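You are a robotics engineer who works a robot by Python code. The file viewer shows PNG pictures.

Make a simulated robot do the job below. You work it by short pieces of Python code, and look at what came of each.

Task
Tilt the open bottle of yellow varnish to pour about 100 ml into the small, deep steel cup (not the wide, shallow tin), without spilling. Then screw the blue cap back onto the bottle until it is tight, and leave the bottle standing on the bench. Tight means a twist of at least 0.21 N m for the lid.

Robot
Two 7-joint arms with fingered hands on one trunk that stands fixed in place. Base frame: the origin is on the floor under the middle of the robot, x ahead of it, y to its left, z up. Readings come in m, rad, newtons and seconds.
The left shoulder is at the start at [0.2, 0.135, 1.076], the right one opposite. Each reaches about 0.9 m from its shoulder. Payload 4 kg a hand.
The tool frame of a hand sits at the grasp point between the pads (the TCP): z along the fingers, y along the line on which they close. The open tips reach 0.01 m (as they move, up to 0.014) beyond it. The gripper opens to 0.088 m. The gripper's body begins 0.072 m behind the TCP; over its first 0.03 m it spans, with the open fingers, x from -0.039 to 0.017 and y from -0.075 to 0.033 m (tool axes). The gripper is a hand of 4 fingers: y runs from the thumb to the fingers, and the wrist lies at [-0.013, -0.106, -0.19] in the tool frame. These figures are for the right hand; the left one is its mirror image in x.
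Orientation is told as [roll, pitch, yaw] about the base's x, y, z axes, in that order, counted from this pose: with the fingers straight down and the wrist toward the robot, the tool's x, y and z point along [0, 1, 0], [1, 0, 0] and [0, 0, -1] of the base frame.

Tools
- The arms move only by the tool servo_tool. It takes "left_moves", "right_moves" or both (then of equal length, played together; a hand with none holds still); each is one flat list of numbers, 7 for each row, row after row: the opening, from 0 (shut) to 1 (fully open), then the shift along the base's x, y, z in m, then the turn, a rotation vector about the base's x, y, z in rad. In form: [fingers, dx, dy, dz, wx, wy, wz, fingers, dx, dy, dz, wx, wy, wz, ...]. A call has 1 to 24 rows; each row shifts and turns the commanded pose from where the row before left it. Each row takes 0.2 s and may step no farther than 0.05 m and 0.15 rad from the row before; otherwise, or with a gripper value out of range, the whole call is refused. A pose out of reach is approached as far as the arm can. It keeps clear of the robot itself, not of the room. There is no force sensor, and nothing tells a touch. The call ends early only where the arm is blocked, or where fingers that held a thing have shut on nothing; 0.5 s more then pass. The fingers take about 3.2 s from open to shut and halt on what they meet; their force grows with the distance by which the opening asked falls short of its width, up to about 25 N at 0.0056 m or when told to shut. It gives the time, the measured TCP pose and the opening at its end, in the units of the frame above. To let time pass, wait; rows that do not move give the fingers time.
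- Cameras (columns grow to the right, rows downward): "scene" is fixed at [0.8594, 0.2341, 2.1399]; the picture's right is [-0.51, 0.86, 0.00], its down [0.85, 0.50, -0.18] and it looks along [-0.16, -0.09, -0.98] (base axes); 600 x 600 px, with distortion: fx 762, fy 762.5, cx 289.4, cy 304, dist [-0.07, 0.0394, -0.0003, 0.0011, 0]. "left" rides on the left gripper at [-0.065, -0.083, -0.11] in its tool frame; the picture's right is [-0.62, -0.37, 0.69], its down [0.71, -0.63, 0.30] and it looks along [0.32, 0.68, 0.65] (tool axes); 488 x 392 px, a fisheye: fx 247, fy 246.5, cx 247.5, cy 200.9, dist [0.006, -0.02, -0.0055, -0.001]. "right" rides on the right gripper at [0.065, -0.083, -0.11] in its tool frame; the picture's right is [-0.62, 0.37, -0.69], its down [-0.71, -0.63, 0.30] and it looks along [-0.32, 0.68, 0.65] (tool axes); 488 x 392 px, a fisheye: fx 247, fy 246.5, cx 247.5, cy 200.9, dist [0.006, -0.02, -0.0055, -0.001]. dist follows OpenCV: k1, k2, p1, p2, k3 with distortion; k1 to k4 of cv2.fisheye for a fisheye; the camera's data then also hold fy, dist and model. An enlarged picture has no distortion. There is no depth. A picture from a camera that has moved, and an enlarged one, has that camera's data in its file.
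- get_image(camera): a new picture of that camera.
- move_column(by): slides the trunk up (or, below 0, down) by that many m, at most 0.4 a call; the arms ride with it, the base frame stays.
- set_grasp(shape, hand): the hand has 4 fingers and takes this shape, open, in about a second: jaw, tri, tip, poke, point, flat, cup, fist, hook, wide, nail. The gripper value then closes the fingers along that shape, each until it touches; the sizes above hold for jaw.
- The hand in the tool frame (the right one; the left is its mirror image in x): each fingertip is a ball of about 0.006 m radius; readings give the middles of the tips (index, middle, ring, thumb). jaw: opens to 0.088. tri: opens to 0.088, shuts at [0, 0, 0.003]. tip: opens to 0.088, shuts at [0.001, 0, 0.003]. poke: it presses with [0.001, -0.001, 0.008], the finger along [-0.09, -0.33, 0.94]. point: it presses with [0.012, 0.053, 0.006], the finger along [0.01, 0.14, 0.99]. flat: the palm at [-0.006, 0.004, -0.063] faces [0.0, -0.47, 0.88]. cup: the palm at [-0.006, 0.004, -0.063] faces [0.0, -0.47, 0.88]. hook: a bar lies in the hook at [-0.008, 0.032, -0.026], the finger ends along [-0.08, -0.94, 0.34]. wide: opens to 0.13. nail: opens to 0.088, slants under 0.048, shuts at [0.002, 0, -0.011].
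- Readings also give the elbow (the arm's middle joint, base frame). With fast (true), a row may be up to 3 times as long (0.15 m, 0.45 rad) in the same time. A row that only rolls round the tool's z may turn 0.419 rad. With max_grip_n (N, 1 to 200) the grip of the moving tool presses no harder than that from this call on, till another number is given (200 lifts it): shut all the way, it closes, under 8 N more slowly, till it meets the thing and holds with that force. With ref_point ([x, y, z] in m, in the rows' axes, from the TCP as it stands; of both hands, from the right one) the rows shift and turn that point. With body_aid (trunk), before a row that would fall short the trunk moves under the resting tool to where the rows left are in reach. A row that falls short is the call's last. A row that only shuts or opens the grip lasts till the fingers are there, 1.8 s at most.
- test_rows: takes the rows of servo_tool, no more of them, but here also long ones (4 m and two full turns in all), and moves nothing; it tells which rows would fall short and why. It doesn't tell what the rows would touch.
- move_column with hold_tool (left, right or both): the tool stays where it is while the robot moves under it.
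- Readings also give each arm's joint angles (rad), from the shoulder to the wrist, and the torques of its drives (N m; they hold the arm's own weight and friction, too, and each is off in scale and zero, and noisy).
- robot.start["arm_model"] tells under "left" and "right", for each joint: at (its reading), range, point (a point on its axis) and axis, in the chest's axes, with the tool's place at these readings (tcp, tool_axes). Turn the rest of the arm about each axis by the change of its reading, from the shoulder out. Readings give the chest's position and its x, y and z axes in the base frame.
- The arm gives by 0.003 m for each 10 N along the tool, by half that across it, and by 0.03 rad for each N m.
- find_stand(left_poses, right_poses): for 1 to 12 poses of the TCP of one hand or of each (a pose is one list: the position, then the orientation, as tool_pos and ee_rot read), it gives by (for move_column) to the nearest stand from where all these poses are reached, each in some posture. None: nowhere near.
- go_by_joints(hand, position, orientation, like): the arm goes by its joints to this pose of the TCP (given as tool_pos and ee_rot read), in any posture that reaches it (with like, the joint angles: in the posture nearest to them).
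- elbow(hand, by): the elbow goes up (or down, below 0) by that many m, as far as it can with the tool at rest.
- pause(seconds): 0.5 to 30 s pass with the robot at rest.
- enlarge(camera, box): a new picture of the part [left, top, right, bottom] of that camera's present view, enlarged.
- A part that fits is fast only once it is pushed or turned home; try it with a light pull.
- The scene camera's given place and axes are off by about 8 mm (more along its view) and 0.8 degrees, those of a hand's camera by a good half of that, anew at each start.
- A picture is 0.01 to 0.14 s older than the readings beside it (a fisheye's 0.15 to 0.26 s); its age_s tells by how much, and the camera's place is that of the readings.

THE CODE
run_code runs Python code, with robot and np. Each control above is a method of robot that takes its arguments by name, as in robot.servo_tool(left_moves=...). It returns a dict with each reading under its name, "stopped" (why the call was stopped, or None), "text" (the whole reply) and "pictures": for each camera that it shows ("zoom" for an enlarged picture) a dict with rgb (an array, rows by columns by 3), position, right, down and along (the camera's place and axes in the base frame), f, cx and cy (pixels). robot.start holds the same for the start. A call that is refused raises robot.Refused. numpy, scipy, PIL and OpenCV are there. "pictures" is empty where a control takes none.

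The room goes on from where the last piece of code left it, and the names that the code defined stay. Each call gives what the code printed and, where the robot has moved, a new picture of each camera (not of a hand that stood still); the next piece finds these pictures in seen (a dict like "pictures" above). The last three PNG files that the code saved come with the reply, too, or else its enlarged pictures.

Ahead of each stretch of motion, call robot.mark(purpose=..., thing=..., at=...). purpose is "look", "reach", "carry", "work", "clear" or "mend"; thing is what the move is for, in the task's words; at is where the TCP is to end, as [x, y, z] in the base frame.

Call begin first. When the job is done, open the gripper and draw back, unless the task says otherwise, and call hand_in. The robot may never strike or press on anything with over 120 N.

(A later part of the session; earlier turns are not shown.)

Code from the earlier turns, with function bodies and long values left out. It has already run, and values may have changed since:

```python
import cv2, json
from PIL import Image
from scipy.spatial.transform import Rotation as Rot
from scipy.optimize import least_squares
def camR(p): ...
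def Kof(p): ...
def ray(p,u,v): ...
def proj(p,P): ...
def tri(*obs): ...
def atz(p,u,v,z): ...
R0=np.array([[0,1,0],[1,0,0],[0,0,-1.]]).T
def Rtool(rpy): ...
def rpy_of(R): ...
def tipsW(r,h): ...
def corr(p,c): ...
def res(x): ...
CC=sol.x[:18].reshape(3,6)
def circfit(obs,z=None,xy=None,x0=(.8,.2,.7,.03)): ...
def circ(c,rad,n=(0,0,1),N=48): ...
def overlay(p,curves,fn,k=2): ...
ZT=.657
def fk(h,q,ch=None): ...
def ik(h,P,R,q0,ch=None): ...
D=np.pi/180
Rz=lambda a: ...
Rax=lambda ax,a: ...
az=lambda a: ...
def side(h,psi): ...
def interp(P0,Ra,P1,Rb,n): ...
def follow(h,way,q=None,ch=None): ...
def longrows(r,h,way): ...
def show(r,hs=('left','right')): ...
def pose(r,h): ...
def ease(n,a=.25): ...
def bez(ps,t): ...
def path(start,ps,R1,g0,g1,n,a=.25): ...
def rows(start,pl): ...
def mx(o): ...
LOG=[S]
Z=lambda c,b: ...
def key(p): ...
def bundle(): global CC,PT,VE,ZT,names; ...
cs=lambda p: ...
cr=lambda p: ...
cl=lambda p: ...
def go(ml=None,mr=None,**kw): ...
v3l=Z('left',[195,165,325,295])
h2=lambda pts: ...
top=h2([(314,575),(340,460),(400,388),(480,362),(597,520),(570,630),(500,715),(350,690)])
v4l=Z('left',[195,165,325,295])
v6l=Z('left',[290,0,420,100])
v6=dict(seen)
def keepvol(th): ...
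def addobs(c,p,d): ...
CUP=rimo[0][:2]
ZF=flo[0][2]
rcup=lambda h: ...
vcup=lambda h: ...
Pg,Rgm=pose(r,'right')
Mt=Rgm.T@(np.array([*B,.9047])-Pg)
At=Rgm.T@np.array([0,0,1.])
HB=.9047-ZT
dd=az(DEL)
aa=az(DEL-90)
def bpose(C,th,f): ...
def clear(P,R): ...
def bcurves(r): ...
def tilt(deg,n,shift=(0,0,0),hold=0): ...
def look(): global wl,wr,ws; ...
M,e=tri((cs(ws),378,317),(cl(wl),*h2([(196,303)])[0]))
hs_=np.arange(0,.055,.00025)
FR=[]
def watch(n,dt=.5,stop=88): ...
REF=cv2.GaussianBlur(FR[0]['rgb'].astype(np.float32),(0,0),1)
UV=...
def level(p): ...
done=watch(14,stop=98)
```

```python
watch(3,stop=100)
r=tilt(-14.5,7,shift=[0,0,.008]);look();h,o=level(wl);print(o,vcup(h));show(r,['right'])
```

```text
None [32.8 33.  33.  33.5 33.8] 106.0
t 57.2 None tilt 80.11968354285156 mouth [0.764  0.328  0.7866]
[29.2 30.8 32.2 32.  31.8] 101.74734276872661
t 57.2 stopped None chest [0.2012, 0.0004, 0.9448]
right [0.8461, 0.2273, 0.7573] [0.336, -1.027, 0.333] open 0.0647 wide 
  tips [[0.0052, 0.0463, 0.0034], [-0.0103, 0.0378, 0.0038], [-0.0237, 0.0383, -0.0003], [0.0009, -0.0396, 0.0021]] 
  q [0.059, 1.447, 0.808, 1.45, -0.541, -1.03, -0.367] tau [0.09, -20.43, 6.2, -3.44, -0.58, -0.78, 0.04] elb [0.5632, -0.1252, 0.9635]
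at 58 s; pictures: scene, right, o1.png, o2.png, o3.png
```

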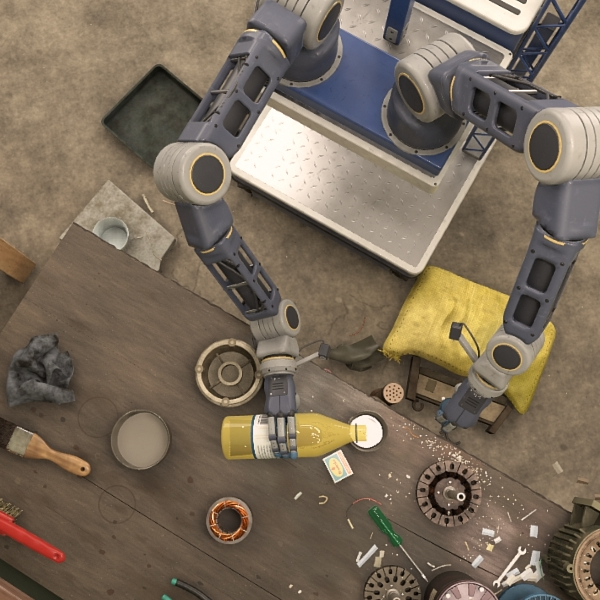

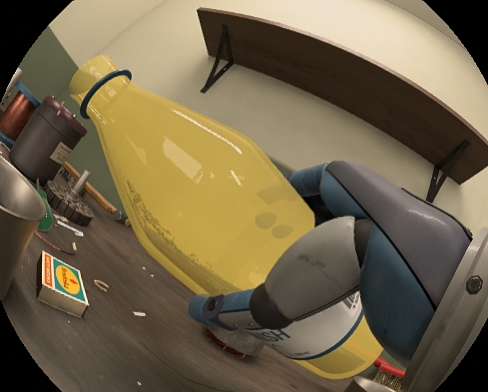

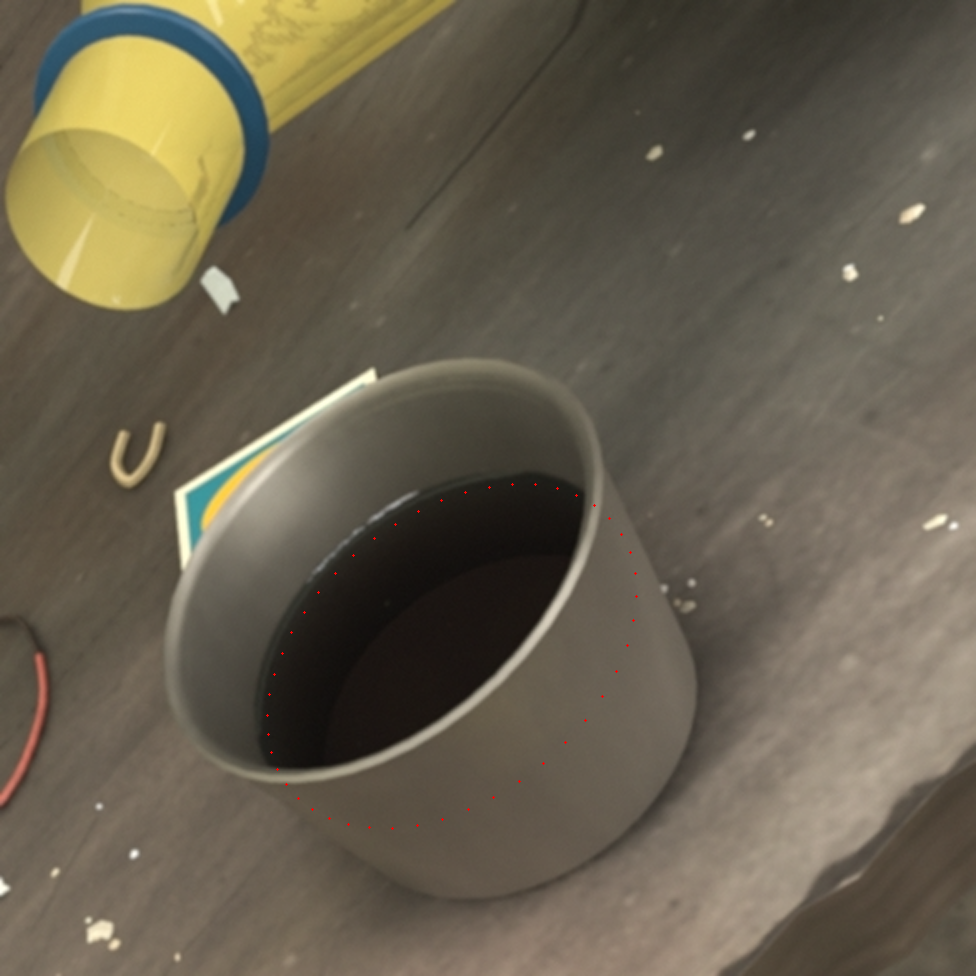

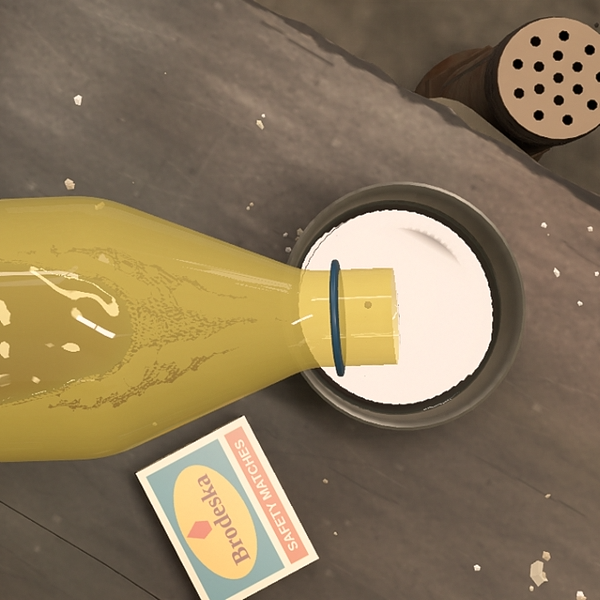

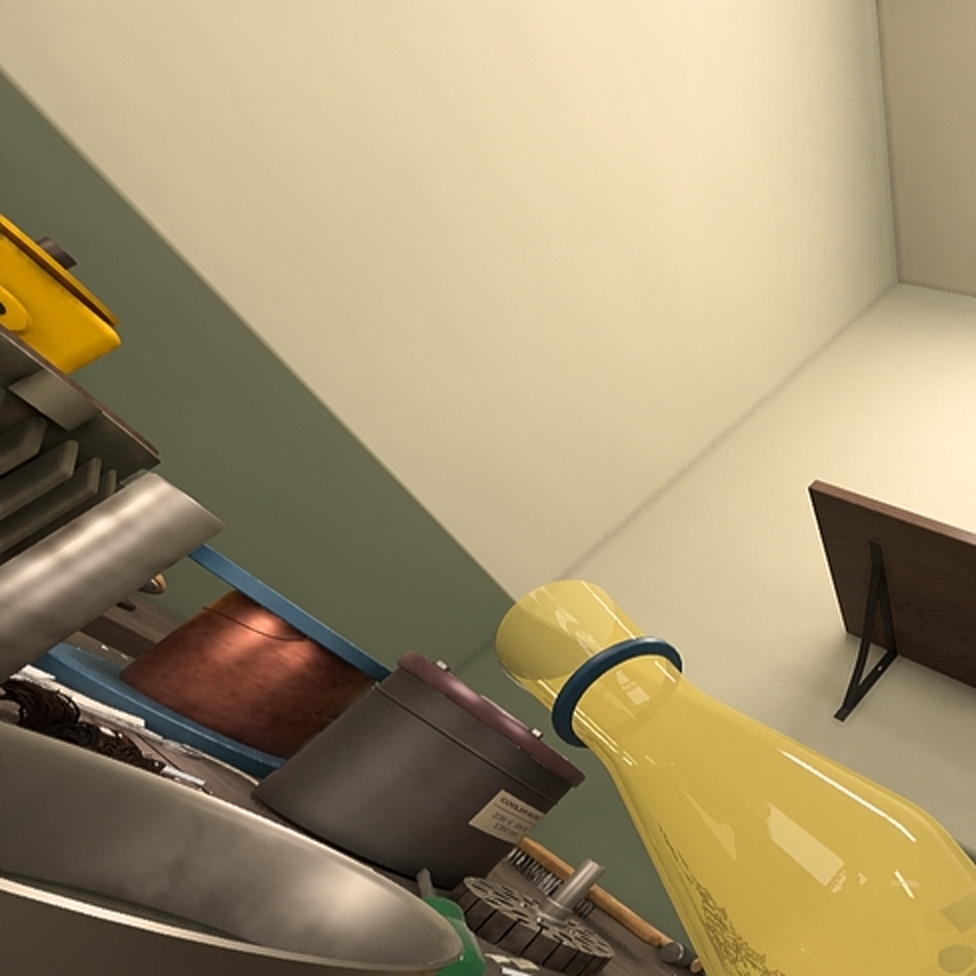

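```python
def ycont(p):
    im=cv2.GaussianBlur(p['rgb'].astype(np.float32),(0,0),.8);y=(im[...,1]-im[...,2])
    m=((y>45)&(im[...,1]>.7*im[...,0])).astype(np.uint8);m=cv2.morphologyEx(m,cv2.MORPH_OPEN,np.ones((3,3)))
    cs_,_=cv2.findContours(m,cv2.RETR_EXTERNAL,cv2.CHAIN_APPROX_NONE);pts=np.vstack([c[:,0] for c in cs_ if cv2.contourArea(c)>500])
    H,W=m.shape;pts=pts[(pts[:,0]>1)&(pts[:,1]>1)&(pts[:,0]<W-2)&(pts[:,1]<H-2)][::2]
    return np.array(p['position']),np.array([ray(p,u,v)[1] for u,v in pts])
def axfit(ps,M0,A0,gates=(.008,.004,.002,.0015)):
    data=[ycont(p) for p in ps];O=np.vstack([np.tile(o,(len(d),1)) for o,d in data]);Dd=np.vstack([d for o,d in data])
    e1=np.cross(A0,[.3,.2,.5]);e1/=np.linalg.norm(e1);e2=np.cross(A0,e1)
    def mk(x):
        A=A0+x[2]*e1+x[3]*e2;return M0+x[0]*e1+x[1]*e2,A/np.linalg.norm(A)
    def ev(x):
        M,A=mk(x);n=np.cross(Dd,A);nn=np.linalg.norm(n,axis=1);w=O-M;dist=np.abs((w*n).sum(1))/nn
        b=Dd@A;h=(w@A-b*(w*Dd).sum(1))/(1-b*b)+HB;return dist,h
    x=np.zeros(5)
    for g in gates:
        d,h=ev(x);body=(h>.012)&(h<.158);neck=(h>.239)&(h<.25);rad=np.where(body,.0377,.0141);k=(body|neck)&(np.abs(d-rad)<g)
        x=least_squares(lambda x:(ev(x)[0]-rad-x[4])[k],x,loss='cauchy',f_scale=g/4,x_scale=[.001,.001,.01,.01,.001]).x
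    return (*mk(x),x[4],k.sum(),(k&neck).sum())
r=LOG[-1];P,R=pose(r,'right');v8s=Z('scene',[200,330,410,520]);v8l=Z('left',[250,0,400,150])
M,A,*o=axfit([cs(v8s),cl(v8l),cr(seen['right'])],P+R@Mt,R@At);print(o,'in hand',R.T@(M-P),R.T@A,'was',Mt,At)
M2,A2,*o=axfit([cs(v8s),cr(seen['right'])],P+R@Mt,R@At);print(o,'in hand',R.T@(M2-P),R.T@A2)
M3,A3,*o=axfit([cl(v6l),cr(v6['right'])],Pg+Rgm@Mt,Rgm@At);print(o,'at grasp',Rgm.T@(M3-Pg),Rgm.T@A3)
bc=lambda M,A:[circ(M,.0141,A),circ(M-.016*A,.0168,A),circ(M-HB*A,.0377,A),circ(M-.09*A,.0377,A)]
overlay(cs(v8s),bc(M,A),'o1.png');overlay(cr(seen['right']),bc(M,A),'o2.png');overlay(cr(v6['right']),bc(Pg+Rgm@Mt,Rgm@At),'o3.png')
```

```text
[np.float64(0.0003824359327170704), np.int64(212), np.int64(41)] in hand [ 0.1328  0.0054 -0.0038] [0.9982 0.0305 0.0516] was [ 0.1328  0.0019 -0.0102] [1.     0.003  0.0032]
[np.float64(0.000516645970673208), np.int64(217), np.int64(33)] in hand [ 0.1328  0.0037 -0.0033] [0.9983 0.0215 0.0543]
[np.float64(0.0003914681651807506), np.int64(204), np.int64(13)] at grasp [ 0.1328  0.0046 -0.0099] [0.9998 0.021  0.0071]
at 58 s; pictures: o1.png, o2.png, o3.png
```

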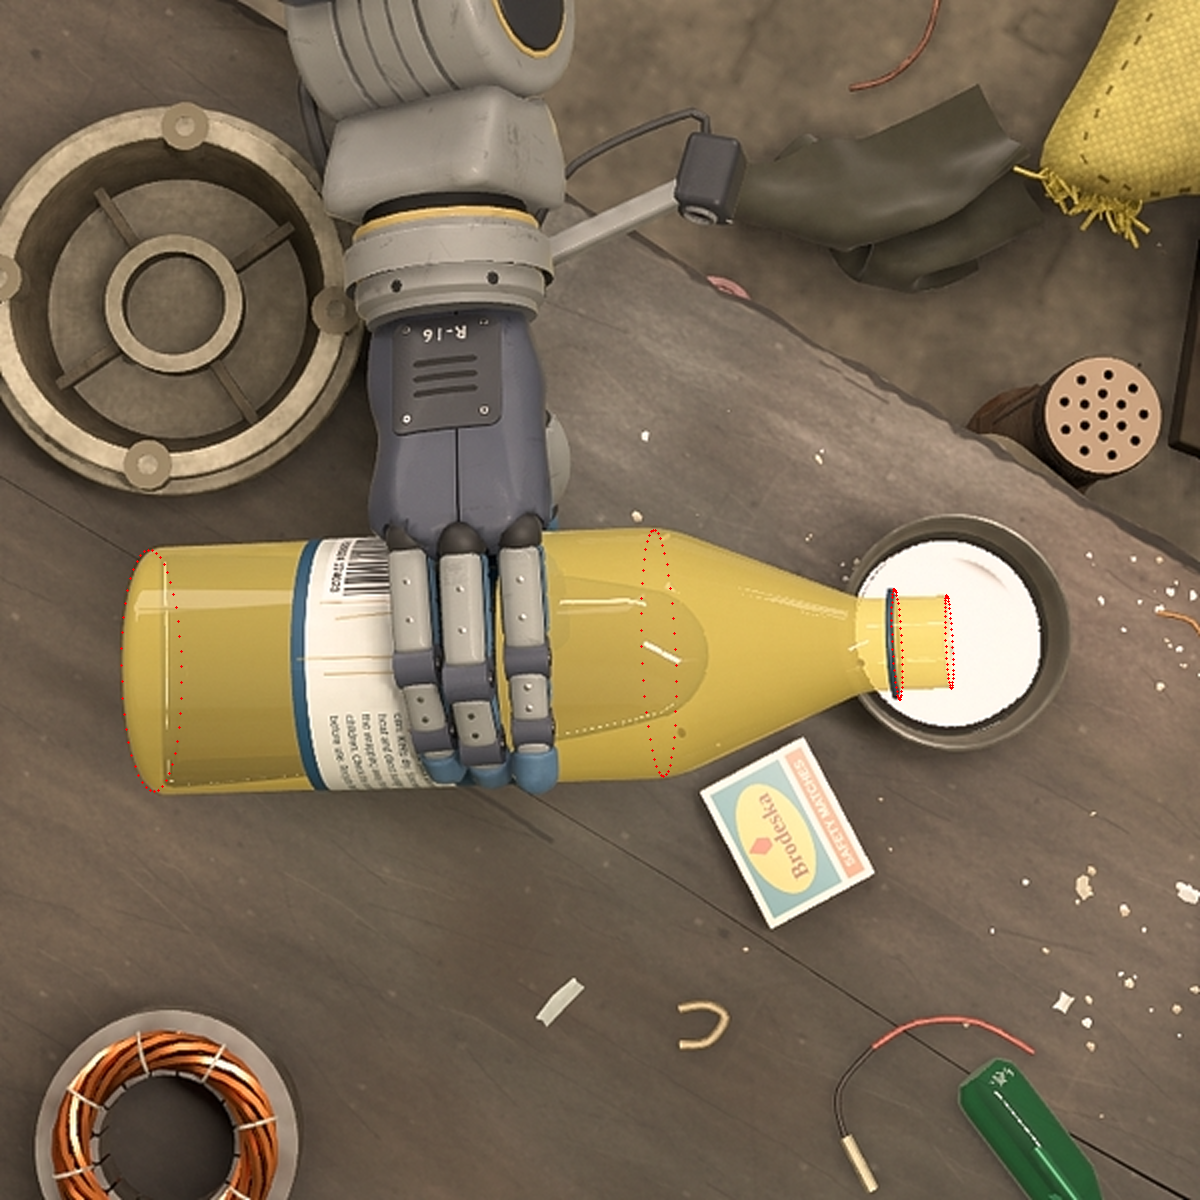

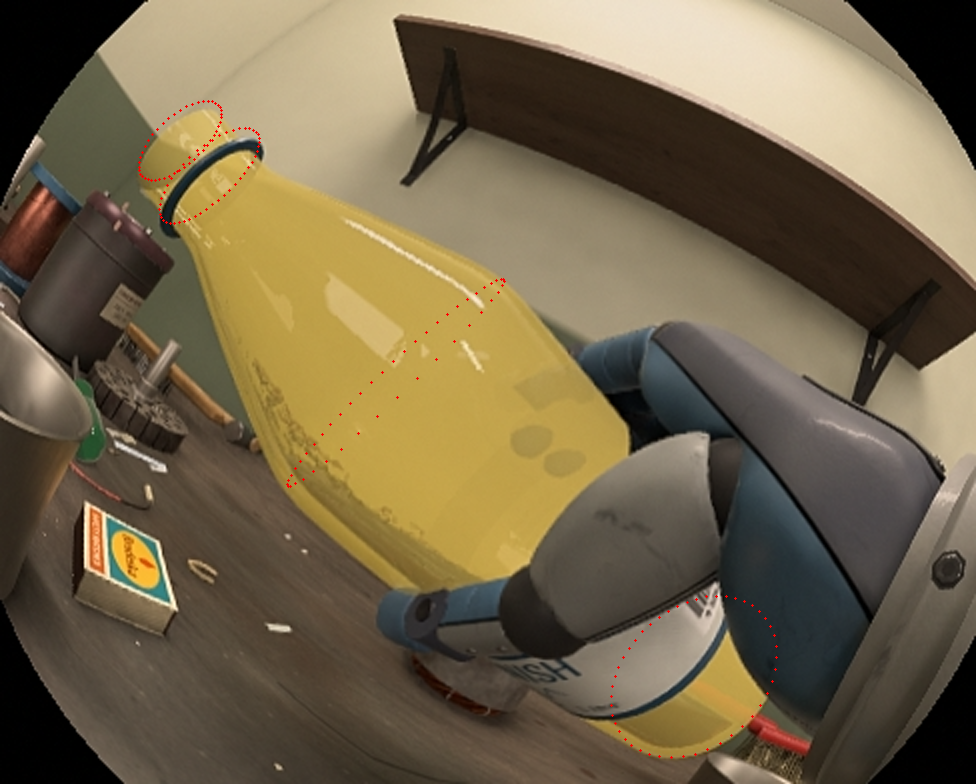

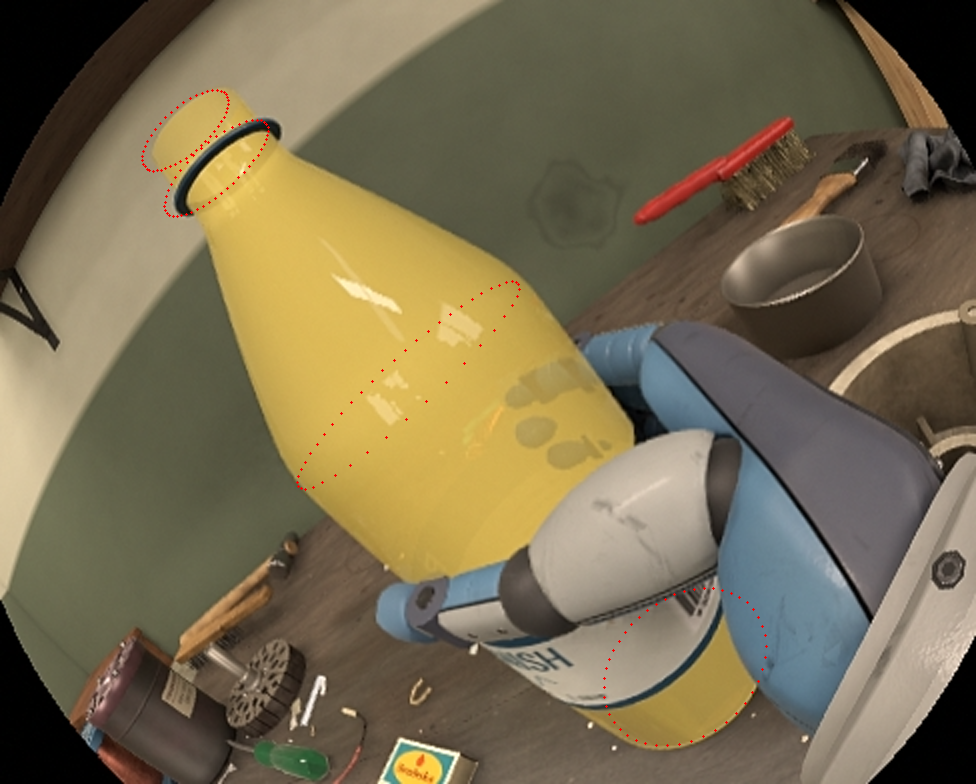

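```python
r=LOG[-1];P,R=pose(r,'right')
At=np.array([.9985,.015,.05]);At/=np.linalg.norm(At);Mt=np.array([.131,.0035,-.0038]);Ct=Mt-.131*At
def align(a,b):
    c=np.cross(a,b);return Rot.from_rotvec(c/np.linalg.norm(c)*np.arctan2(np.linalg.norm(c),a@b)).as_matrix()
UP=np.array([0,0,1.]);B2=np.array([.807,.20])
Re=align(Rgm@At,UP)@Rgm;Ca=P+R@Ct;Ce=np.array([*B2,ZT+HB-.131+.010])
w=Rot.from_matrix(Re@R.T).as_rotvec();pr=[]
for t in ease(19,.25):
    f=min(1,t/.93);Rk=Rot.from_rotvec(w*f).as_matrix()@R;C=bez([Ca,Ca+[0,0,.025],Ce+[.01,.01,.035],Ce+[0,0,.04],Ce],t);pr.append((0,C-Rk@Ct,Rk))
mr=rows((P,R),pr);cl_=np.array([clear(*p[1:]) for p in pr]);print(mx(mr),cl_.T)
t_=robot.test_rows(right_moves=mr)['text'];print(t_)
if t_.startswith('every') and cl_[:,0].min()>.011:
    robot.mark(purpose='carry',thing='bottle of yellow varnish',at=[float(v) for v in pr[-1][1]-[0,0,.01]])
    r=go(mr=mr);show(r,['right']);P,R=pose(r,'right')
    v9s=Z('scene',[225,345,345,465]);v9l=Z('left',[290,0,420,100]);v9r=robot.get_image(camera='right')['pictures']['right']
    M,A,*o=axfit([cl(v9l),cr(v9r)],P+R@Mt,R@At);print(o,M,A,'in hand',R.T@(M-P),R.T@A)
    M,A=P+R@Mt,R@At;print(M,A)
    overlay(cs(v9s),bc(M,A),'o1.png');overlay(cl(v9l),bc(M,A),'o2.png');overlay(cr(v9r),bc(M,A),'o3.png')
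```

```text
(19, np.float64(0.0079), np.float64(0.1068)) [[0.023 0.024 0.024 0.021 0.017 0.013 0.009 0.007 0.005 0.004 0.005 0.009 0.014 0.021 0.029 0.036 0.036 0.036 0.036]
 [0.054 0.052 0.05  0.047 0.044 0.041 0.039 0.037 0.036 0.034 0.033 0.031 0.029 0.026 0.023 0.019 0.014 0.011 0.01 ]]
every row is in reach
right fingertips at the last pose, as now bent (base frame): [[0.851, 0.185, 0.792], [0.846, 0.191, 0.776], [0.845, 0.188, 0.763], [0.782, 0.233, 0.786]]
at 58 s; pictures: scene
```

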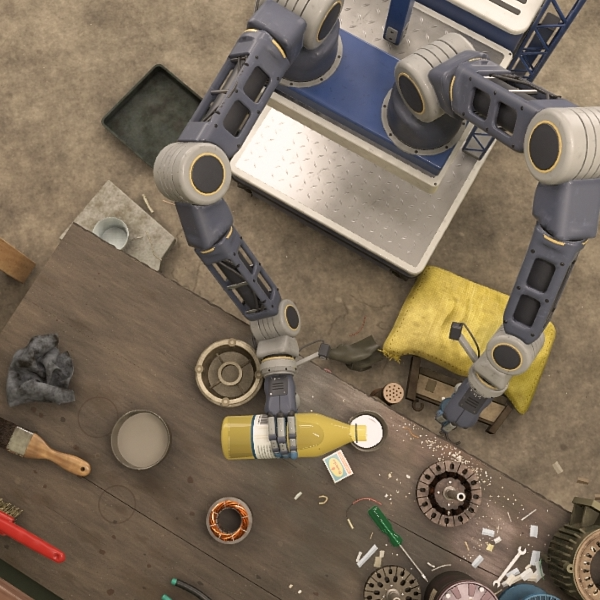

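```python
pr=[]
for t in ease(19,.25):
    f=min(1,t/.93);Rk=Rot.from_rotvec(w*f).as_matrix()@R;C=bez([Ca,Ca+[0,0,.025],Ce+[.035,.03,.035],Ce+[0,0,.04],Ce],t);pr.append((0,C-Rk@Ct,Rk))
mr=rows((P,R),pr);cl_=np.array([clear(*p[1:]) for p in pr]);print(mx(mr),cl_.T)
t_=robot.test_rows(right_moves=mr)['text'];print(t_)
if t_.startswith('every') and cl_[:,0].min()>.011:
    robot.mark(purpose='carry',thing='bottle of yellow varnish',at=[float(v) for v in pr[-1][1]-[0,0,.01]])
    r=go(mr=mr);show(r,['right']);P,R=pose(r,'right')
    v9s=Z('scene',[225,345,345,465]);v9l=Z('left',[290,0,420,100]);v9r=robot.get_image(camera='right')['pictures']['right']
    M,A,*o=axfit([cl(v9l),cr(v9r)],P+R@Mt,R@At);print(o,M,A,'in hand',R.T@(M-P),R.T@A)
    M,A=P+R@Mt,R@At;print(M,A)
    overlay(cs(v9s),bc(M,A),'o1.png');overlay(cl(v9l),bc(M,A),'o2.png');overlay(cr(v9r),bc(M,A),'o3.png')
```

```text
(19, np.float64(0.0072), np.float64(0.1068)) [[0.023 0.024 0.024 0.023 0.021 0.019 0.018 0.016 0.015 0.015 0.015 0.017 0.02  0.024 0.031 0.036 0.036 0.036 0.036]
 [0.054 0.052 0.05  0.047 0.044 0.041 0.039 0.037 0.036 0.034 0.033 0.031 0.029 0.026 0.023 0.019 0.014 0.011 0.01 ]]
every row is in reach
right fingertips at the last pose, as now bent (base frame): [[0.851, 0.185, 0.792], [0.846, 0.191, 0.776], [0.845, 0.187, 0.763], [0.782, 0.233, 0.786]]
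t 62.3 stopped None chest [0.2015, -0.0009, 0.9453]
right [0.8119, 0.2085, 0.7847] [1.621, -0.023, -0.617] open 0.0647 wide 
  tips [[0.0051, 0.0474, 0.0033], [-0.0103, 0.0378, 0.0038], [-0.0237, 0.0383, -0.0003], [0.0007, -0.038, 0.0023]] 
  q [0.244, 1.791, 1.272, 1.639, -0.424, -1.185, 0.333] tau [-0.17, -18.08, 7.76, 0.7, -1.07, -0.3, 0.02] elb [0.5469, -0.1857, 0.8555]
[np.float64(0.00013540123374769001), np.int64(203), np.int64(11)] [0.8051 0.2042 0.9154] [0.0065 0.0177 0.9998] in hand [ 0.1309 -0.     -0.0009] [0.9975 0.0181 0.0683]
[0.8063 0.1998 0.9154] [-0.0066  0.0045  1.    ]
at 62 s; pictures: scene, right, o1.png, o2.png, o3.png
```

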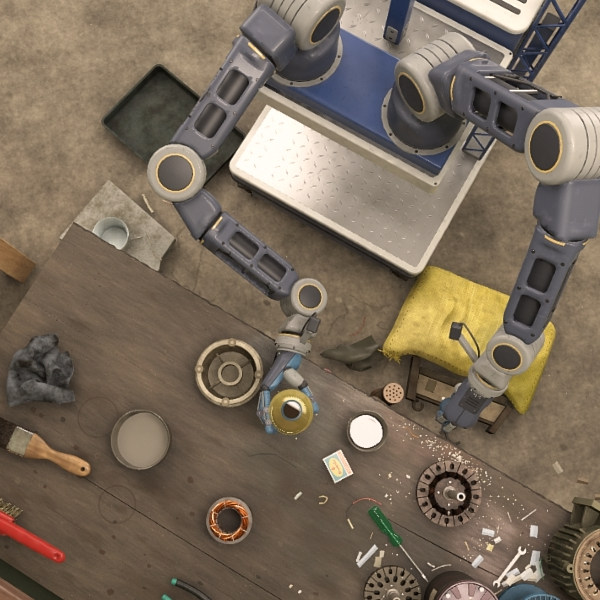

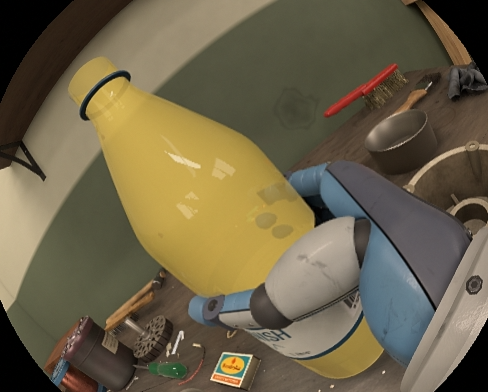

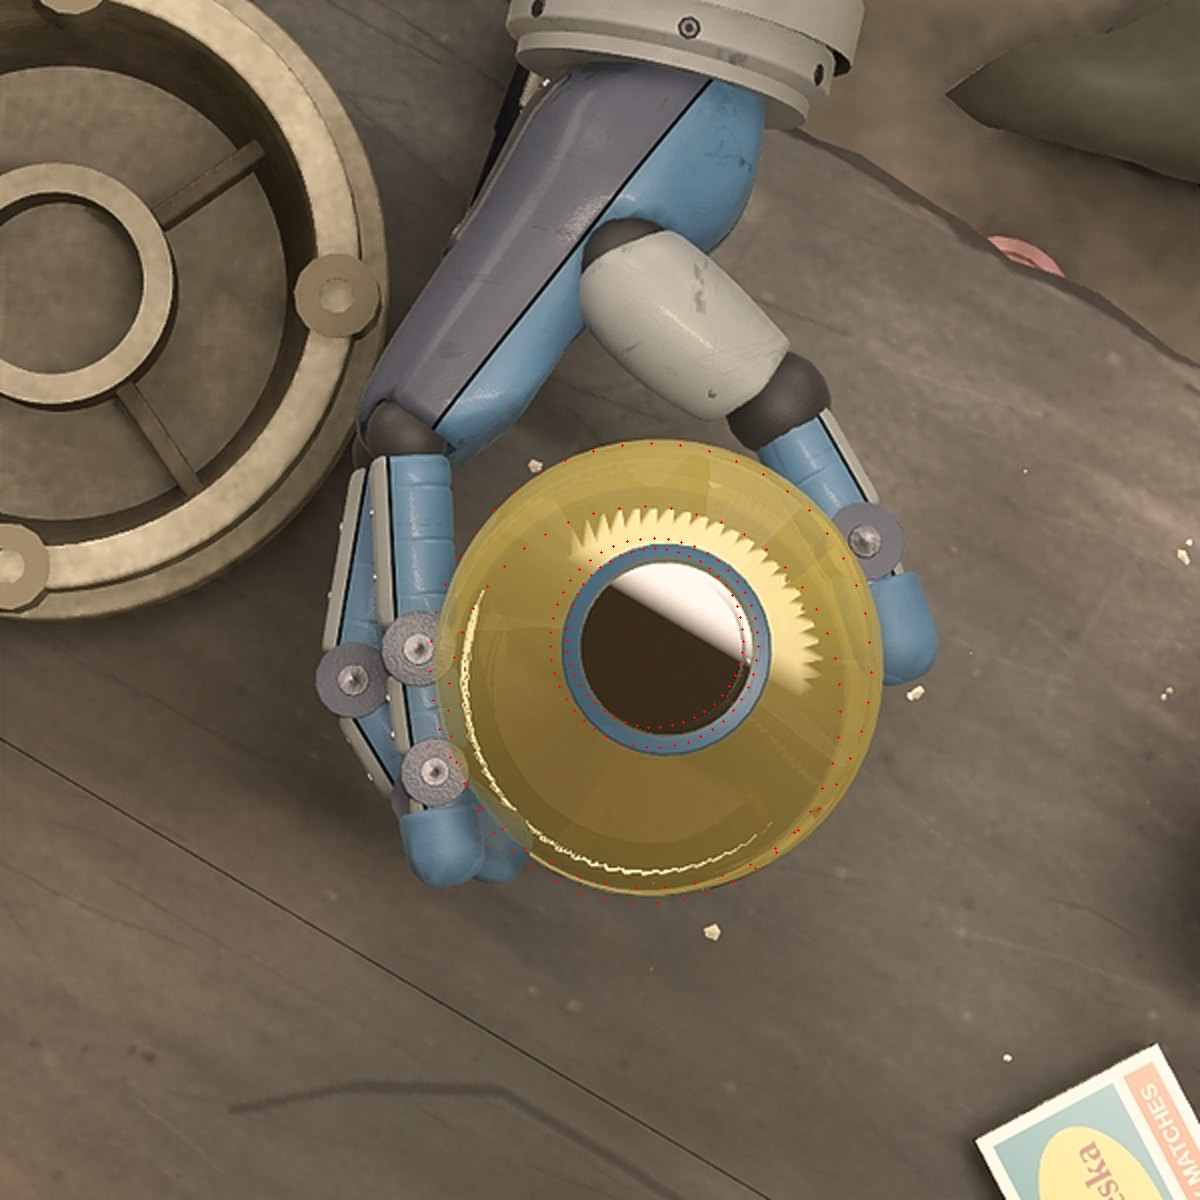

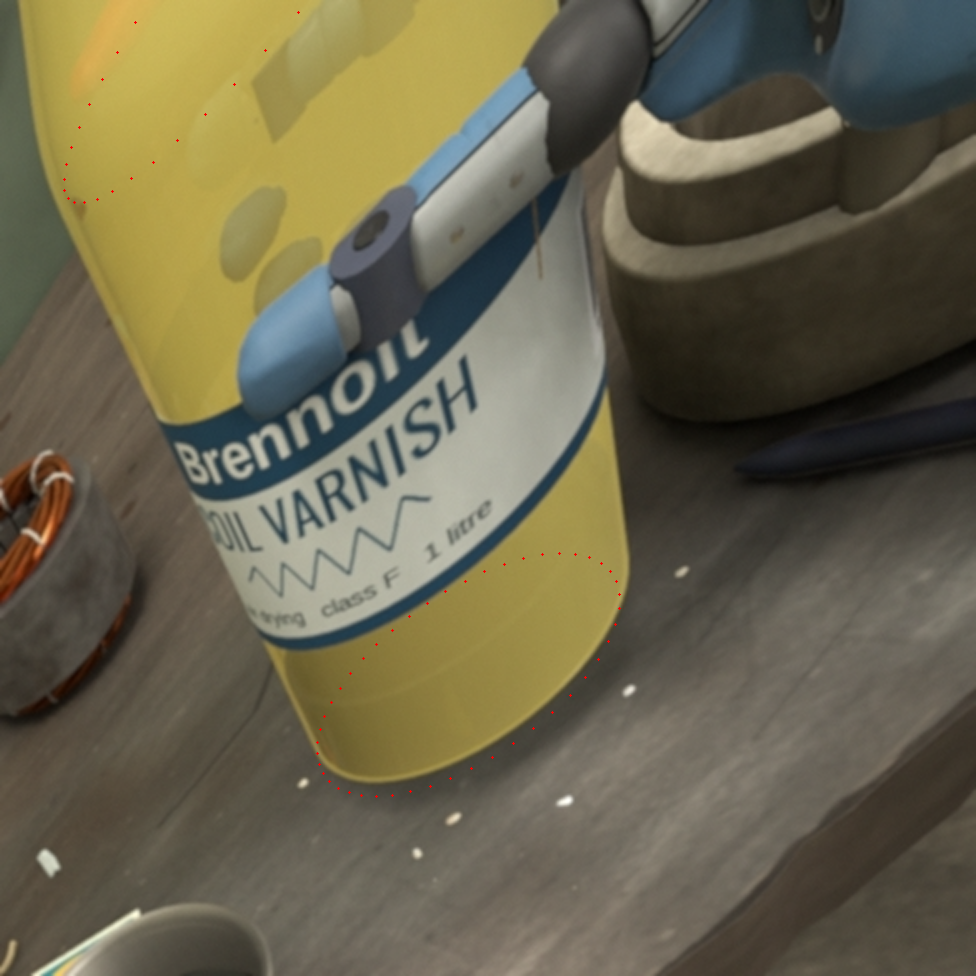

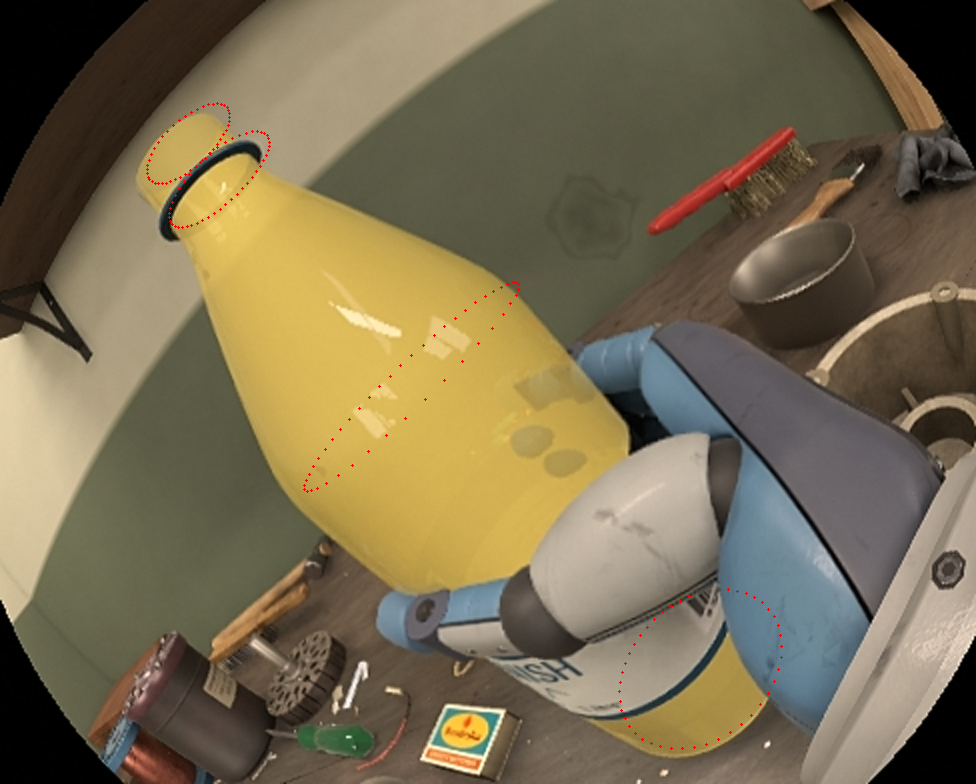

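```python
q=cs(v9s)
print('mouth',atz(q,*h2([(666,648)])[0],.915),'ring',atz(q,*h2([(666.5,649.5)])[0],.899),'shoulder',atz(q,*h2([(660,666.5)])[0],.83))
print('liq',circfit([(q,h2([(491,680),(657,506),(823,665),(650,842)]))],z=.70))
bpts=h2([(330,768),(380,782),(450,764),(520,722),(590,655),(625,590),(629,555)])
for z in(.660,.663,.666,.669):print('base',circfit([(cl(v9l),bpts)],z=z))
b0=h2([(300,740),(335,750),(400,735),(460,700),(520,645),(557,595),(563,555)])
for z in(.6525,.655,.658):print('base before',circfit([(cl(v6l),b0)],z=z))
print('liquid line',circfit([(cl(v9l),h2([(335,708),(380,700),(440,675),(500,635),(560,575)]))],xy=np.array([.806,.198]),x0=(.8,.2,.7,.036)))
vc=Z('left',[220,200,300,280]);overlay(cl(vc),[],'o1.png')
im=(np.clip(vc['rgb']/140.,0,1)**.8*255).astype(np.uint8);Image.fromarray(cv2.resize(im,None,fx=2,fy=2,interpolation=cv2.INTER_CUBIC)).save('o1.png')
v9c=Z('left',[195,165,325,295]);Image.fromarray(np.hstack([v4l['rgb'],v9c['rgb']])).save('o2.png')
```

```text
mouth [0.8068 0.2022 0.915 ] ring [0.8063 0.202  0.899 ] shoulder [0.8066 0.2011 0.83  ]
liq (array([0.803 , 0.1986, 0.7   , 0.0312]), np.float64(3.569473340759785e-05))
base (array([0.8161, 0.1907, 0.66  , 0.04  ]), np.float64(0.0007019298315425054))
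base (array([0.8131, 0.193 , 0.663 , 0.0395]), np.float64(0.0006932254927489306))
base (array([0.8101, 0.1952, 0.666 , 0.039 ]), np.float64(0.0006845197832477598))
base (array([0.8071, 0.1975, 0.669 , 0.0385]), np.float64(0.0006758215908588341))
base before (array([-249.0427,  142.8228,    0.6525,  287.7089]), np.float64(0.0157580011959908))
base before (array([-249.0775,  142.8476,    0.655 ,  287.7483]), np.float64(0.015599576877434629))
base before (array([-594.5234,  340.0346,    0.658 ,  685.5078]), np.float64(0.015409951233095853))
liquid line (array([0.806 , 0.198 , 0.6976, 0.0371]), np.float64(0.000957886623830409))
at 62 s; pictures: o1.png, o2.png
```

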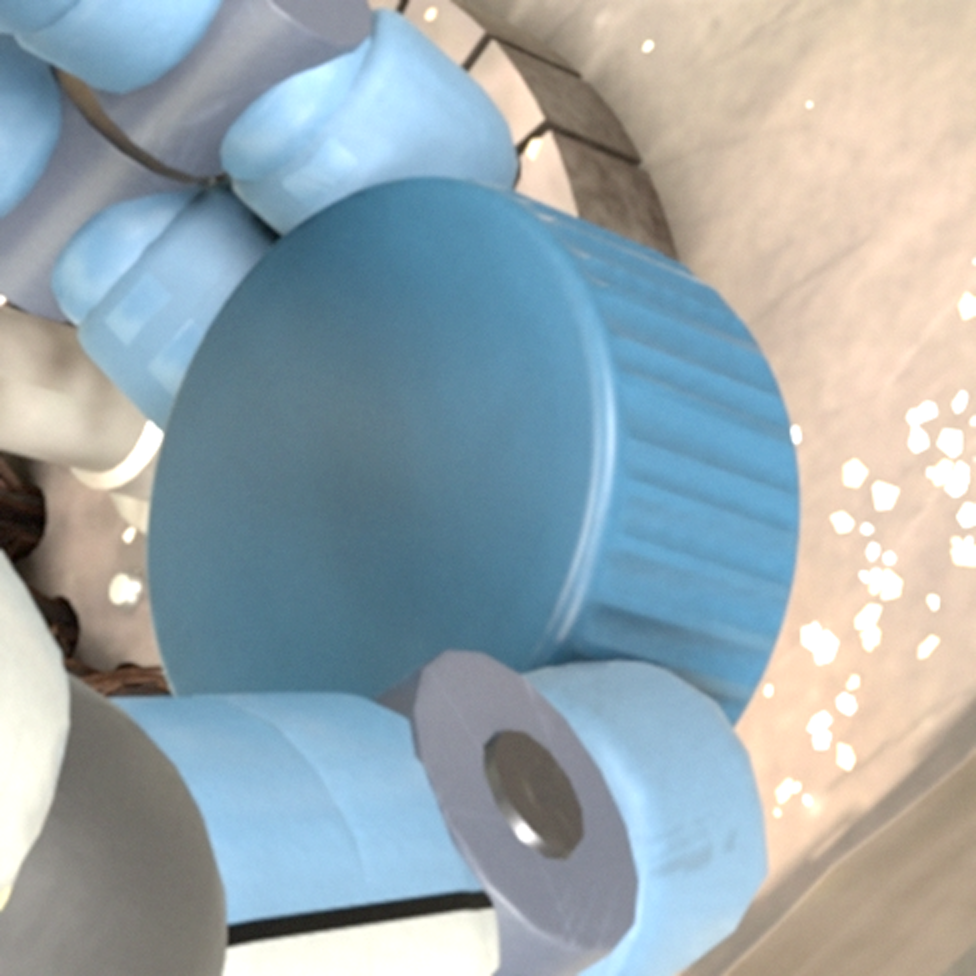

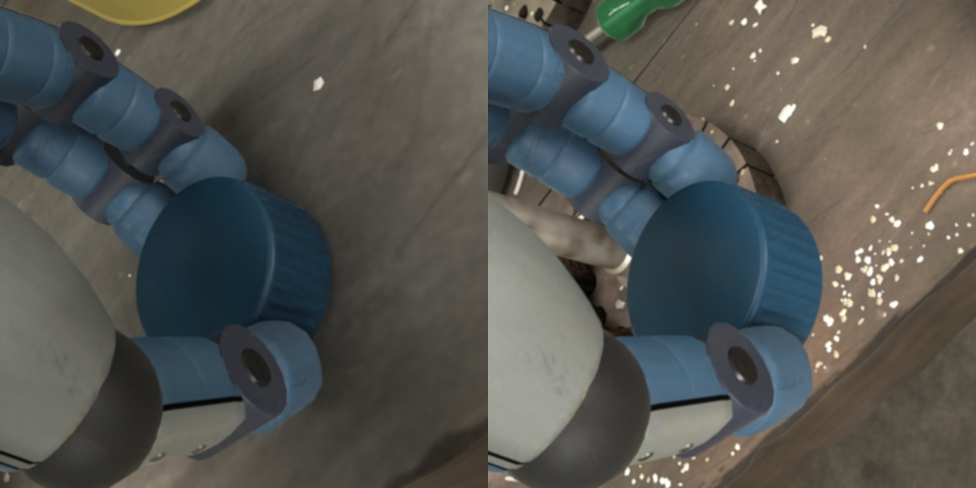

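```python
for z in(.6525,.655,.658):print('base before',circfit([(cl(v6l),b0)],z=z,x0=(.84,.18,.65,.038)))
def capfit(p,top,bot,side_,P,R,H=.0145,rad=.0163):
    def mk(x):
        A=R@np.array([x[3],x[4],1]);return P+R@x[:3],A/np.linalg.norm(A)
    def f(x):
        C,A=mk(x);e=[]
        for pts,h,rr in((top,0,rad-.0002),(bot,H,rad)):
            for u,v in pts:
                o,d=ray(p,u,v);c=C+h*A;X=o+d*((c-o)@A)/(d@A);e.append(np.linalg.norm(X-c)-rr)
        for u,v in side_:
            o,d=ray(p,u,v);n=np.cross(d,A);e.append(abs((o-C)@n)/np.linalg.norm(n)-rad)
        return e
    o=least_squares(f,[0,0,-.005,0,0],x_scale=[.001]*3+[.05]*2);return o.x,np.abs(o.fun).max()
Pl,Rl=pose(LOG[-1],'left')
ct=h2([(147,550),(160,445),(200,335),(275,240),(350,195),(430,177),(500,189),(158,645),(172,692),(585,285),(612,410),(602,540),(565,640)])
cb=h2([(715,290),(765,360),(797,460),(795,570),(768,665),(740,717)]);csd=h2([(600,226),(660,254)])
print(capfit(corr(vc,CC[2]),ct,cb,csd,Pl,Rl))
# same fit on the cap when it lay flat on the bench (true tilt about zero)
r3=[x for x in LOG if abs(x['t']-11.9)<.05][0]
print(capfit(corr(v3l,CC[2]),top,h2([(660,432),(693,490),(705,560),(690,650),(640,725),(560,763)]),h2([(590,395),(480,757)]),*pose(r3,'left')))
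```

```text
base before (array([0.845 , 0.18  , 0.6525, 0.0391]), np.float64(0.0005843612434076884))
base before (array([0.8423, 0.1819, 0.655 , 0.0387]), np.float64(0.0005785050591533419))
base before (array([0.839 , 0.1842, 0.658 , 0.0383]), np.float64(0.0005714793371632623))
(array([ 0.0003, -0.0018, -0.0081,  0.0068, -0.0031]), np.float64(0.0002417447965085938))
(array([-0.0033, -0.0026, -0.0036, -0.0062, -0.002 ]), np.float64(0.0005986176406872334))
at 62 s; pictures: none, as the robot has not moved
```

```python
r=LOG[-1];P,R=pose(r,'right')
mr=[]
for k in(.3,.35,.22,.13):mr+=[0,0,0,-.0135*k,.013*k,-.004*k,0]
r=go(mr=mr);show(r,['right'])
vas=Z('scene',[225,345,345,465]);val=Z('left',[290,0,420,100]);var_=Z('right',[60,25,160,125])
overlay(cs(vas),[],'o1.png');overlay(cl(val),[circ([.806,.2005,.657],.0384)],'o2.png')
```

```text
t 63.4 stopped None chest [0.2014, -0.0009, 0.9454]
right [0.8123, 0.2092, 0.7736] [1.631, -0.019, -0.611] open 0.0647 wide 
  tips [[0.0051, 0.0474, 0.0033], [-0.0103, 0.0378, 0.0038], [-0.0237, 0.0383, -0.0003], [0.0007, -0.038, 0.0023]] 
  q [0.236, 1.815, 1.26, 1.613, -0.461, -1.185, 0.363] tau [0.22, -16.07, 6.25, 0.55, -0.54, 0.1, -0.02] elb [0.5427, -0.1802, 0.8511]
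at 63 s; pictures: scene, right, o1.png, o2.png
```

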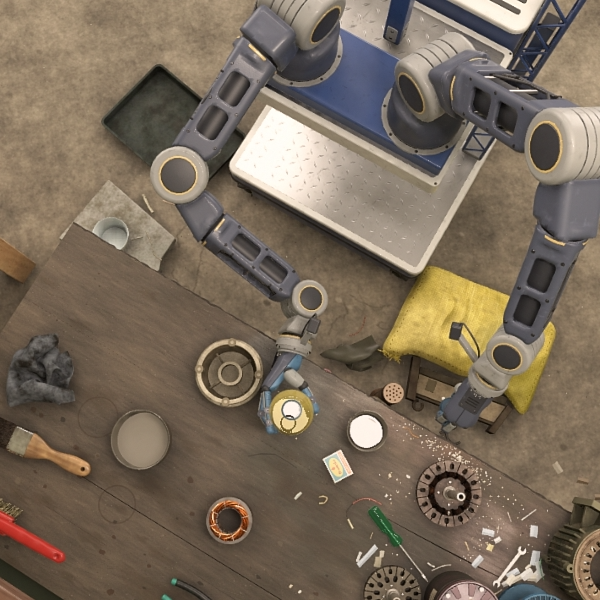

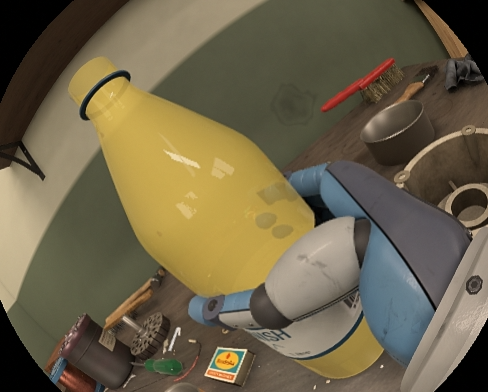

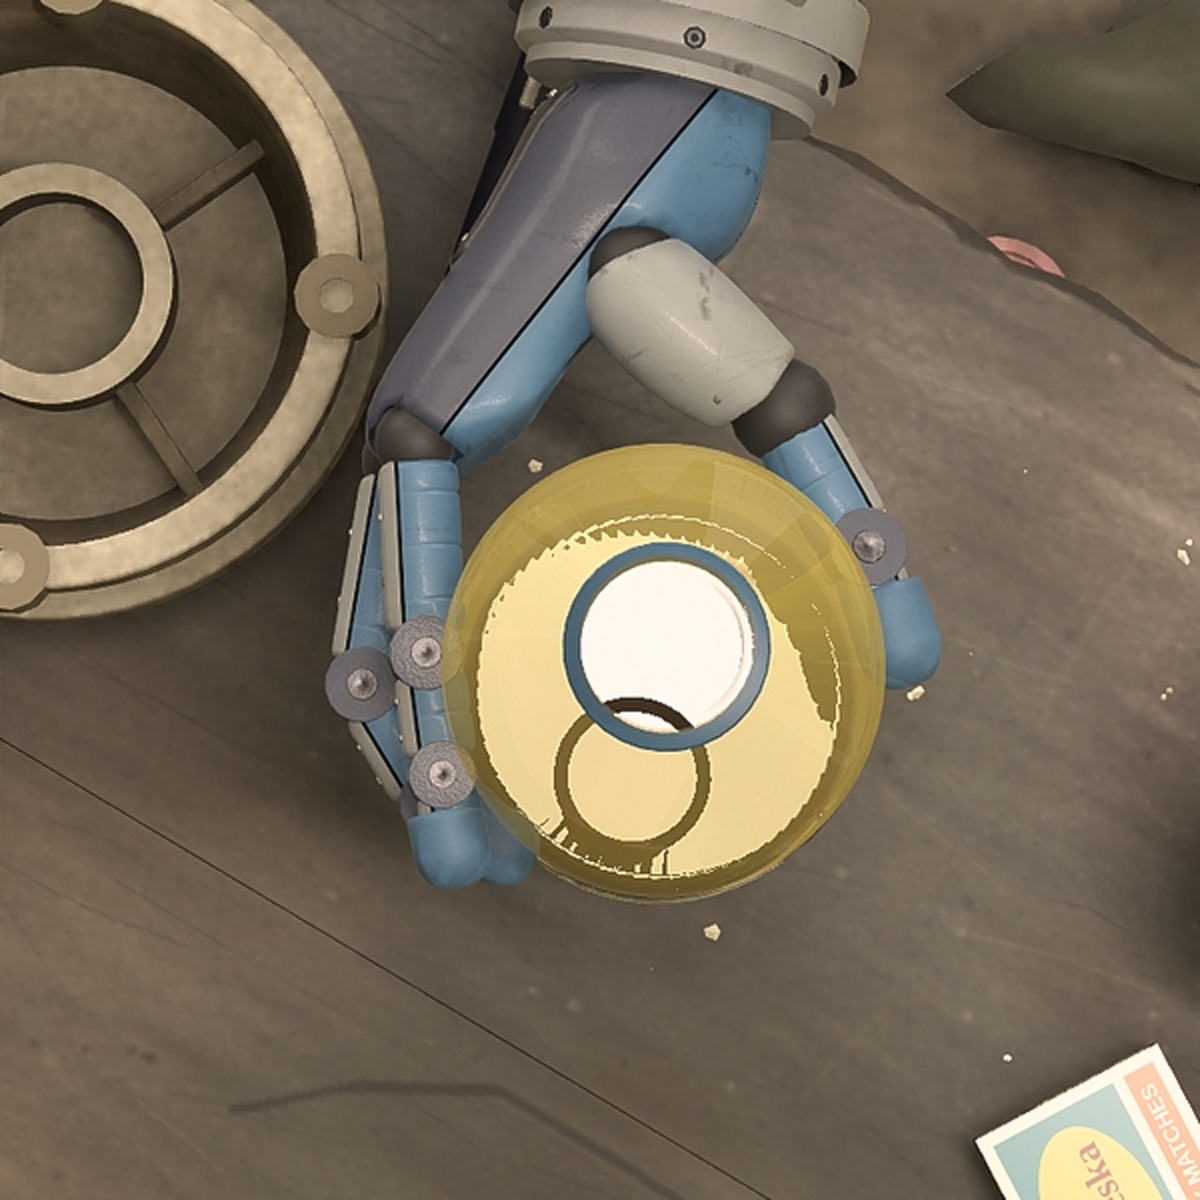

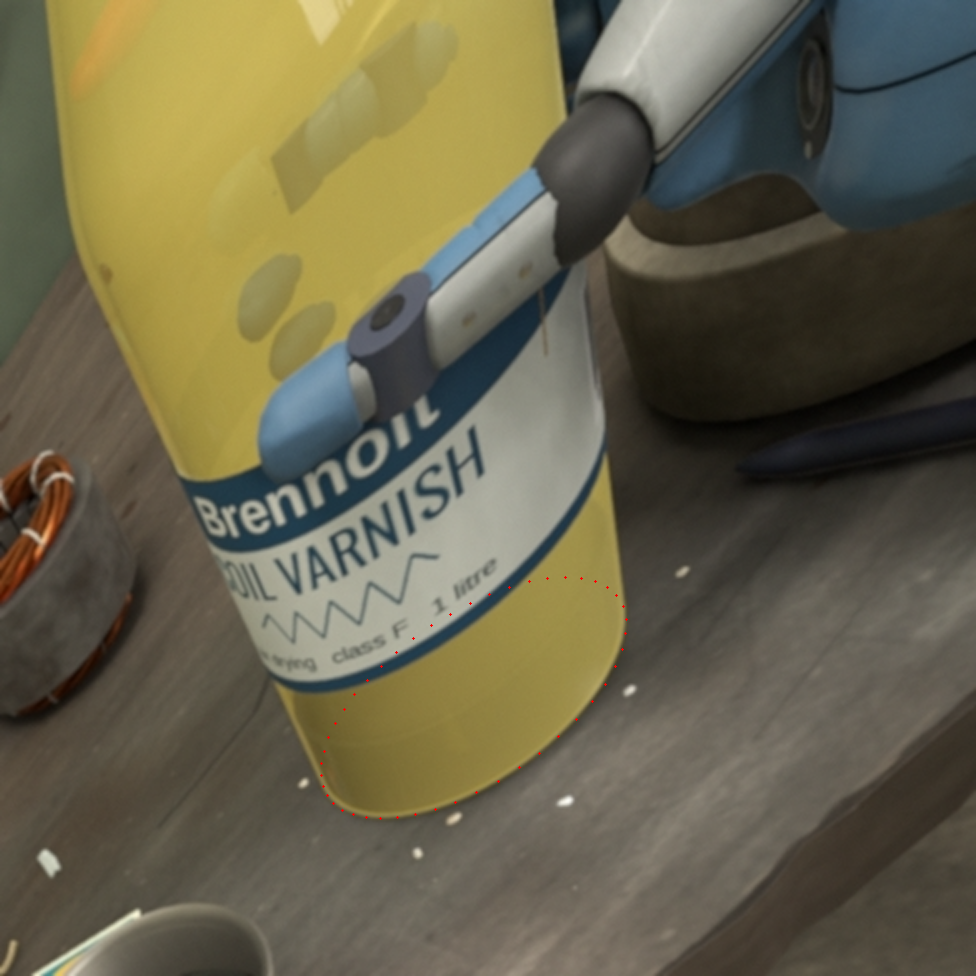

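```python
r=LOG[-1];MO=atz(cs(vas),*h2([(666,646)])[0],.9047);print(MO)
CPt=np.array([.0003,-.0018,.0065]);Y0=110
def cpose(yaw,dz,M=None):
    R=Rz(yaw)@R0;return (MO if M is None else M)+[0,0,dz]-R@CPt,R
Ph,Rh=cpose(Y0,.009)
pl=path(pose(r,'left'),[[.66,.42,.95],[.77,.25,.99],Ph+[0,0,.04],Ph],Rh,0,0,19)
ml=rows(pose(r,'left'),pl);print(mx(ml))
ext=rows(pl[-1][1:],[(0,*cpose(y,-.012)) for y in(Y0,0,-80,-95,-105)])
print(robot.test_rows(left_moves=ml+ext)['text'])
t_=robot.test_rows(left_moves=ml)['text'];print(t_)
if t_.startswith('every'):
    robot.mark(purpose='carry',thing='blue cap',at=[float(v) for v in cpose(Y0,-.01)[0]])
    r=go(ml=ml);show(r);print([l for l in r['text'].split('\n') if 'allow' in l])
    vbl=Z('left',[220,190,330,300]);vbr=Z('right',[50,20,150,120]);vbs=Z('scene',[240,360,340,460])
    overlay(cl(vbl),bc(MO,UP)[:2],'o1.png');overlay(cr(vbr),bc(MO,UP)[:2],'o2.png');overlay(cs(vbs),bc(MO,UP)[:2],'o3.png',1)
```

```text
[0.8061 0.2018 0.9047]
(19, np.float64(0.0362), np.float64(0.1345))
every row is in reach
left fingertips at the last pose, as now bent (base frame): [[0.793, 0.185, 0.897], [0.806, 0.181, 0.897], [0.825, 0.198, 0.954], [0.809, 0.22, 0.897]]
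every row is in reach
left fingertips at the last pose, as now bent (base frame): [[0.805, 0.223, 0.918], [0.792, 0.219, 0.918], [0.786, 0.194, 0.975], [0.812, 0.185, 0.918]]
t 67.6 stopped None chest [0.2017, 0.0005, 0.9437]
left [0.8064, 0.2042, 0.9205] [-0.002, -0.004, 1.915] open 0.0221 tri 
  tips [[-0.0075, 0.0184, 0.0032], [0.0072, 0.0177, 0.0033], [0.0207, -0.0031, -0.0554], [0.0002, -0.0198, 0.0017]] 
  q [-0.403, 1.077, -1.012, 0.846, 0.195, 1.574, 1.642] tau [0.02, -21.02, -3.11, -2.82, -0.63, -0.18, 0.03] elb [0.5165, 0.0353, 1.0982]
right [0.8123, 0.2089, 0.7731] [1.631, -0.019, -0.611] open 0.0647 wide 
  tips [[0.0051, 0.0474, 0.0033], [-0.0103, 0.0378, 0.0038], [-0.0237, 0.0383, -0.0003], [0.001, -0.0391, 0.0028]] 
  q [0.236, 1.812, 1.262, 1.616, -0.456, -1.185, 0.361] tau [-0.57, -15.74, 6.15, 0.68, -0.28, 0.07, -0.07] elb [0.5446, -0.1812, 0.8463]
["left joints allow a turn about the tool's z of: [3.665, -0.349]"]
at 68 s; pictures: scene, left, o1.png, o2.png, o3.png
```

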